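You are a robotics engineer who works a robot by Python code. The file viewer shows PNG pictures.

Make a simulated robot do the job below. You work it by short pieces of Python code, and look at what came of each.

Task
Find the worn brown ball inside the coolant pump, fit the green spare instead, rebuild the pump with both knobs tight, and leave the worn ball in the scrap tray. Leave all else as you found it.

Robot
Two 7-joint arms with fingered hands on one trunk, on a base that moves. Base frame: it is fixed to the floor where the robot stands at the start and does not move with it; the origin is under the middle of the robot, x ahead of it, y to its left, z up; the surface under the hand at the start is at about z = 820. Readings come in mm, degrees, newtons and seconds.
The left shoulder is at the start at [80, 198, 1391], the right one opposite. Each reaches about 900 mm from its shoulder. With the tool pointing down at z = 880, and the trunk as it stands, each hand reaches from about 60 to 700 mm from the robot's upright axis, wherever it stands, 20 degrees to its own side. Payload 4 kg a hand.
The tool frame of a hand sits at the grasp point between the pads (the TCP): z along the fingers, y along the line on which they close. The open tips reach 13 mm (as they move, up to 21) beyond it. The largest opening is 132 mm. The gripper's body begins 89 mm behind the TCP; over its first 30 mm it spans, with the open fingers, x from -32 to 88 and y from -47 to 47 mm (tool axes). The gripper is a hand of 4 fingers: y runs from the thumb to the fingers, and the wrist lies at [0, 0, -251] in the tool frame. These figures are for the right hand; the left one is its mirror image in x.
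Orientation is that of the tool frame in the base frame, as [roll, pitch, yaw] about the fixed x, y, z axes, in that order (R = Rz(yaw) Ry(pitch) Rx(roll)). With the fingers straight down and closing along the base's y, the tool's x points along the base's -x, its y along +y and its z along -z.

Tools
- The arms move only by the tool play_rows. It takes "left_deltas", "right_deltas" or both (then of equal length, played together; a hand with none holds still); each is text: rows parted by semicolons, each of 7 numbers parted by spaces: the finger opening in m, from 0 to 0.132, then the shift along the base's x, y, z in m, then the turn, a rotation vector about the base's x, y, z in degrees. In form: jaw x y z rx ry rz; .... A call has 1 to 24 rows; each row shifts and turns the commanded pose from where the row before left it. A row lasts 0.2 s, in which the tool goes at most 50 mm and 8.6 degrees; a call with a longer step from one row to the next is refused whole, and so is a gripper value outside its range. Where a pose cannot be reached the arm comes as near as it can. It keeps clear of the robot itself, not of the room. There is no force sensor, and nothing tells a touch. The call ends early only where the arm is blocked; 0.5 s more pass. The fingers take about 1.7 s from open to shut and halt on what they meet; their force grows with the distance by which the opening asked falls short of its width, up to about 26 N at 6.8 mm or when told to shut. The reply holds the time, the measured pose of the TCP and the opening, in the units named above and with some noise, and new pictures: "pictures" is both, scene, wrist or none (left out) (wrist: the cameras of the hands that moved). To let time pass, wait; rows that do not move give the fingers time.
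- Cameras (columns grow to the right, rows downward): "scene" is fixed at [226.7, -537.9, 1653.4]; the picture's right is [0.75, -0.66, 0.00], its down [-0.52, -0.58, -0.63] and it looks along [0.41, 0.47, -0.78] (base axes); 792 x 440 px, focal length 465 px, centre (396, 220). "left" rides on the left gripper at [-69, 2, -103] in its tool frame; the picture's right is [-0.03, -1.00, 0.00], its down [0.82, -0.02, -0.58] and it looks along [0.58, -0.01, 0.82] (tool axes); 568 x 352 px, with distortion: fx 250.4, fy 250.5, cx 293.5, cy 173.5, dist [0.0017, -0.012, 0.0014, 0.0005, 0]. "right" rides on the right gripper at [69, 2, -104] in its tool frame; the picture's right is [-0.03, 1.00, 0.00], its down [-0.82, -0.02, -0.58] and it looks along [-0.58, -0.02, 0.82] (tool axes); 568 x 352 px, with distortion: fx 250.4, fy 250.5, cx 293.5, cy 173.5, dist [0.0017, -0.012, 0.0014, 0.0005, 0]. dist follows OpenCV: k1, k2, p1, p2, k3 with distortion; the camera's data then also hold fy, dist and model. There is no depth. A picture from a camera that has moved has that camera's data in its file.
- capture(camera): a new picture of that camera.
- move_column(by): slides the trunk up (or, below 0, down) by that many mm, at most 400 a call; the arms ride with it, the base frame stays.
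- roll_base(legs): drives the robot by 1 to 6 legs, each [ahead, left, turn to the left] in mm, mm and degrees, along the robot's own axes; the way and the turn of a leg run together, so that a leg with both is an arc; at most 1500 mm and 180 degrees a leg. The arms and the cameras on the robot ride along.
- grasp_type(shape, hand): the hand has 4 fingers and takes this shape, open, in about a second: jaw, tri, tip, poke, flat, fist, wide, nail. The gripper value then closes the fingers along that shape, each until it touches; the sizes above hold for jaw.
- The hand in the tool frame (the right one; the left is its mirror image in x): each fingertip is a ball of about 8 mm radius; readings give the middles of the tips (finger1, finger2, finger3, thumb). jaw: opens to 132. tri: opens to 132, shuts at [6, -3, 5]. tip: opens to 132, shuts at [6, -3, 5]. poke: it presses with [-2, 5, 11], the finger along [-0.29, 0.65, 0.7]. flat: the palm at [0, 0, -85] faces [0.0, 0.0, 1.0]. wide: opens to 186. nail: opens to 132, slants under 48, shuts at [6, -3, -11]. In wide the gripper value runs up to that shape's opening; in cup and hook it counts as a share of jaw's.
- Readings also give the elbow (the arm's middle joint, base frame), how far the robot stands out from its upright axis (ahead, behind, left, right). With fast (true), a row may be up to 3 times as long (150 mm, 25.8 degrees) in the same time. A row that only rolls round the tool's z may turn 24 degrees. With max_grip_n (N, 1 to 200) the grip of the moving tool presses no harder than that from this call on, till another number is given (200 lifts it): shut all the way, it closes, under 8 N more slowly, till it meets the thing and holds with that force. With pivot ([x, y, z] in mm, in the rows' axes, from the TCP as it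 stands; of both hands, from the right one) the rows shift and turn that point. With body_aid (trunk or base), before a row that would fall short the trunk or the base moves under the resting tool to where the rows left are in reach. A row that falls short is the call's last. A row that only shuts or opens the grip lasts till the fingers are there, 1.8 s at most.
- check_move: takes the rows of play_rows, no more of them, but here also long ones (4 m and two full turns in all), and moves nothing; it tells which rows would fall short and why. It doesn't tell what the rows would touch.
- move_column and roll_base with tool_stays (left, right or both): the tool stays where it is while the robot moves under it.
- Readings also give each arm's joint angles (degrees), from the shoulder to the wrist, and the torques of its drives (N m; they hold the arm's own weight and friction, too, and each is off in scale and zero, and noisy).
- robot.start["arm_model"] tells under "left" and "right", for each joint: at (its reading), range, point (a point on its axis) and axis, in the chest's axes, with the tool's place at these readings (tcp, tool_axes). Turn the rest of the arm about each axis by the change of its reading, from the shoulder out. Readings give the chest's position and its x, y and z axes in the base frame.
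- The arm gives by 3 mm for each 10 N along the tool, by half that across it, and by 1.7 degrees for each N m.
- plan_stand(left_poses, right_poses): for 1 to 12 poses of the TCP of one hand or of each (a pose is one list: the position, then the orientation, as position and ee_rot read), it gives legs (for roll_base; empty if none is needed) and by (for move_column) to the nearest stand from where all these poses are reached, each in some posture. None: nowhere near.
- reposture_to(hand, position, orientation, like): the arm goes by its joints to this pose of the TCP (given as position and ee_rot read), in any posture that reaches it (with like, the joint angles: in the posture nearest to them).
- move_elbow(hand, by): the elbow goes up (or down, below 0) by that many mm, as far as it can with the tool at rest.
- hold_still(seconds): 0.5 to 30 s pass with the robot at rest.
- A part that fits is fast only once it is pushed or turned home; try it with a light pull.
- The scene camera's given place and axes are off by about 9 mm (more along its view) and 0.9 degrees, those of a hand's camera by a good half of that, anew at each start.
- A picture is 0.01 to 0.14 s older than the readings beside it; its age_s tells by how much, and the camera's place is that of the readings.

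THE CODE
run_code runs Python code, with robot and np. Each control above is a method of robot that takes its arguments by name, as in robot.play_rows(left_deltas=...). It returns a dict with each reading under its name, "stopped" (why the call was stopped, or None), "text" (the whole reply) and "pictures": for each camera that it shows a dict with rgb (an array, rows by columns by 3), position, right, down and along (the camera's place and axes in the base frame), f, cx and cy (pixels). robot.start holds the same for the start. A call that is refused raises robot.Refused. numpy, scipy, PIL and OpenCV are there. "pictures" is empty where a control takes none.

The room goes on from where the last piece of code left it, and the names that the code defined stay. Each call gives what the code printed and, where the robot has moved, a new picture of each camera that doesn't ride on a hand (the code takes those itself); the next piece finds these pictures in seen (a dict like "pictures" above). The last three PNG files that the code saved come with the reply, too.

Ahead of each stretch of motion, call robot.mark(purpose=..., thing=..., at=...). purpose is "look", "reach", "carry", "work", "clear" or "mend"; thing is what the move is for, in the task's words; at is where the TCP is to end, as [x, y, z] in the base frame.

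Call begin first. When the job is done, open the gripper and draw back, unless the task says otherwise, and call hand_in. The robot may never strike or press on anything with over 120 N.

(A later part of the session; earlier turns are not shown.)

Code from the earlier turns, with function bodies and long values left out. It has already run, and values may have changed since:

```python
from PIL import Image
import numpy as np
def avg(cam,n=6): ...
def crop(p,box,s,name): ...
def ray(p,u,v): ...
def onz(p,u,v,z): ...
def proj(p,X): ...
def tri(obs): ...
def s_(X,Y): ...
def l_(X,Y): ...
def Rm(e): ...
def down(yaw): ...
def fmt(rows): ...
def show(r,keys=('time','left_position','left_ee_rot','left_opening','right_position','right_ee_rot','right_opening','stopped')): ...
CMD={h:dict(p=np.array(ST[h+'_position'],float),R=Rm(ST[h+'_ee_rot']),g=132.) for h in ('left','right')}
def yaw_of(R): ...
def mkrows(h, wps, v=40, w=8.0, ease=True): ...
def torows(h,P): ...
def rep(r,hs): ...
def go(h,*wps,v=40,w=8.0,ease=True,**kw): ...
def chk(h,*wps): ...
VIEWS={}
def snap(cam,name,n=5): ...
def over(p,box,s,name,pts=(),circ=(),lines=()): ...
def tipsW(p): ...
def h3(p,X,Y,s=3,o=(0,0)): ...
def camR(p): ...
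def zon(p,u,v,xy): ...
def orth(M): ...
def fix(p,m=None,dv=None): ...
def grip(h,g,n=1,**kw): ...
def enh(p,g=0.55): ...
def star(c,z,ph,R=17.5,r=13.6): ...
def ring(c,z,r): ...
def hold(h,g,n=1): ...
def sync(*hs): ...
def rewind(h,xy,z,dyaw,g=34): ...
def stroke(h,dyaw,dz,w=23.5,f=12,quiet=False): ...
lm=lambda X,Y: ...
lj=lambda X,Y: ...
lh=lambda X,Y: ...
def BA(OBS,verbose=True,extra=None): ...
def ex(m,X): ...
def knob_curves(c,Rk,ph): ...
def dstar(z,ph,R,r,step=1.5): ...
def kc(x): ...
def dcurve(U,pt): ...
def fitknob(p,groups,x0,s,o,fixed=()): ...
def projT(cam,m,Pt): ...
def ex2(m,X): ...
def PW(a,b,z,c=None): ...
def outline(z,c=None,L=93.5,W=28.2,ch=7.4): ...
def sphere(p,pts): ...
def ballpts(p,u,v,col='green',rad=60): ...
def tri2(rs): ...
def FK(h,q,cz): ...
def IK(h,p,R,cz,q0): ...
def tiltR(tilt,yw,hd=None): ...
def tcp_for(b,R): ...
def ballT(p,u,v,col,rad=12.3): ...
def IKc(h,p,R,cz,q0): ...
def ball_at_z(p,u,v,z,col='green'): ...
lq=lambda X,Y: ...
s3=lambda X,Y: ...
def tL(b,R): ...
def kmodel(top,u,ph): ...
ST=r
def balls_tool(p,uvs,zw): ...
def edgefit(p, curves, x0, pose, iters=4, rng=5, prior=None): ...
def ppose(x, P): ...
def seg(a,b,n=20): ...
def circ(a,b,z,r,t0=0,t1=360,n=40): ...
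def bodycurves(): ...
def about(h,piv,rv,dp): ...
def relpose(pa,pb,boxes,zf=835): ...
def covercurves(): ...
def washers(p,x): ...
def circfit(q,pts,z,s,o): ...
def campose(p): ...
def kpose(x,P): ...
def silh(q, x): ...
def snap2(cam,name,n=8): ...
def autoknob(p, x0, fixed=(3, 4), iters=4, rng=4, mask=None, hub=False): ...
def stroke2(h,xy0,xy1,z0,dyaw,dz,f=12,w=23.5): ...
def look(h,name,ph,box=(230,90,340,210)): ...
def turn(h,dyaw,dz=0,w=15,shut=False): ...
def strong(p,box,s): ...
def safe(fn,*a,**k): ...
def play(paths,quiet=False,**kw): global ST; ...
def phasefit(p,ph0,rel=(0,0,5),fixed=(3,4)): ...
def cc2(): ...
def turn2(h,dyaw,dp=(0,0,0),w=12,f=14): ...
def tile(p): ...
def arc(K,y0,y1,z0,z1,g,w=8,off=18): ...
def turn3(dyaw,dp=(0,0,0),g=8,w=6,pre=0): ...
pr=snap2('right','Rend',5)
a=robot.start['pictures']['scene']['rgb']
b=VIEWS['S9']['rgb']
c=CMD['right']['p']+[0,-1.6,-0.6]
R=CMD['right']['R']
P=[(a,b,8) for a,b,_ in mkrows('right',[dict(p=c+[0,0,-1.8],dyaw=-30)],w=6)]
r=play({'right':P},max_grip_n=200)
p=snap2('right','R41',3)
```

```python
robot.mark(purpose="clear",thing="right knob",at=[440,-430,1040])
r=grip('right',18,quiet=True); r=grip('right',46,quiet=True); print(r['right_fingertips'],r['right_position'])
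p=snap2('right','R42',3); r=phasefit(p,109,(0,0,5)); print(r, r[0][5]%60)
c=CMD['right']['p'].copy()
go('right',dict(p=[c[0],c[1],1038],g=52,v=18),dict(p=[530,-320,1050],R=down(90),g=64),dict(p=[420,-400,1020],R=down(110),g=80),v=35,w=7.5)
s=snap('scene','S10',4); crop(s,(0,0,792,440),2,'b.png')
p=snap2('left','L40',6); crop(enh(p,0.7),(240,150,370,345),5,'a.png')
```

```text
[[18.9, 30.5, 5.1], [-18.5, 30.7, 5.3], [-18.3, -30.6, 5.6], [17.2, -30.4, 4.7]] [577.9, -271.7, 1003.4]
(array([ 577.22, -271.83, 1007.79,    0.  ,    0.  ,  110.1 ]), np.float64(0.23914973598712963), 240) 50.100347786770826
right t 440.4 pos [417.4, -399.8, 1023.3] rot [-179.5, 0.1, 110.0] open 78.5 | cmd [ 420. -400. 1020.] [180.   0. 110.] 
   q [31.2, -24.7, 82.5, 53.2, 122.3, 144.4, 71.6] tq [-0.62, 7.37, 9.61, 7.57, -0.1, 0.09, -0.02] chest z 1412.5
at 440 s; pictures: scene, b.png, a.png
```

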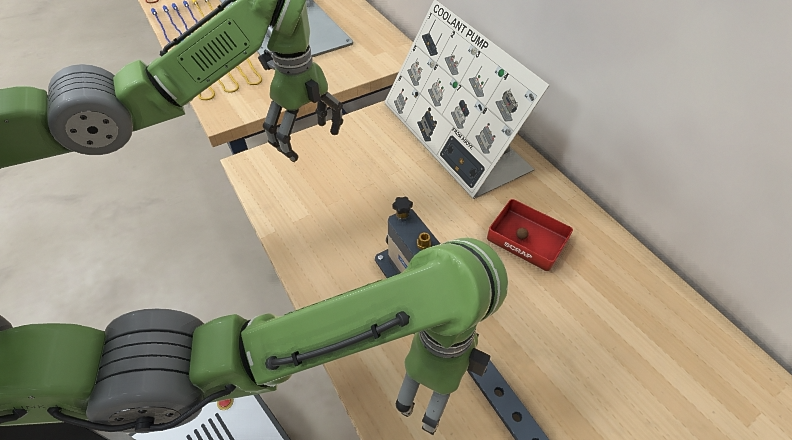

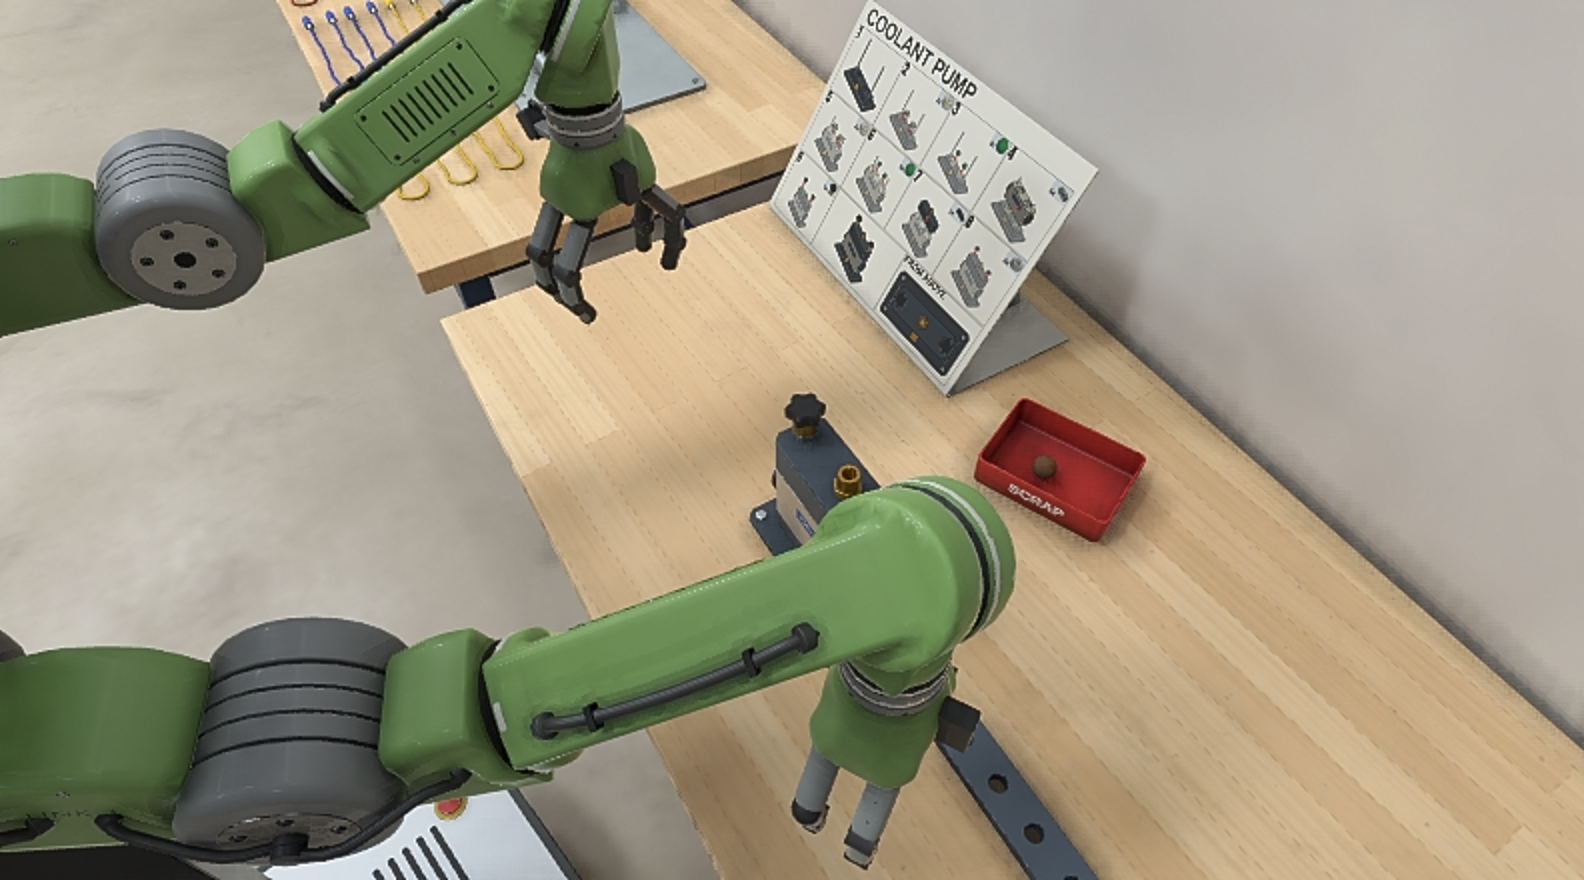

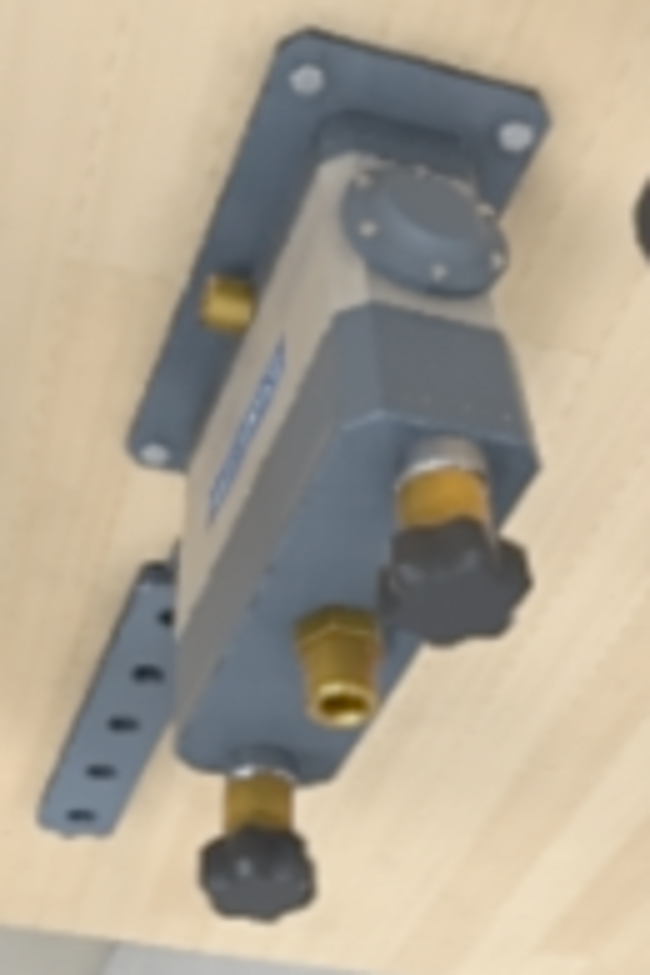

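Request:
hand_in()

```text
Handed in.
```

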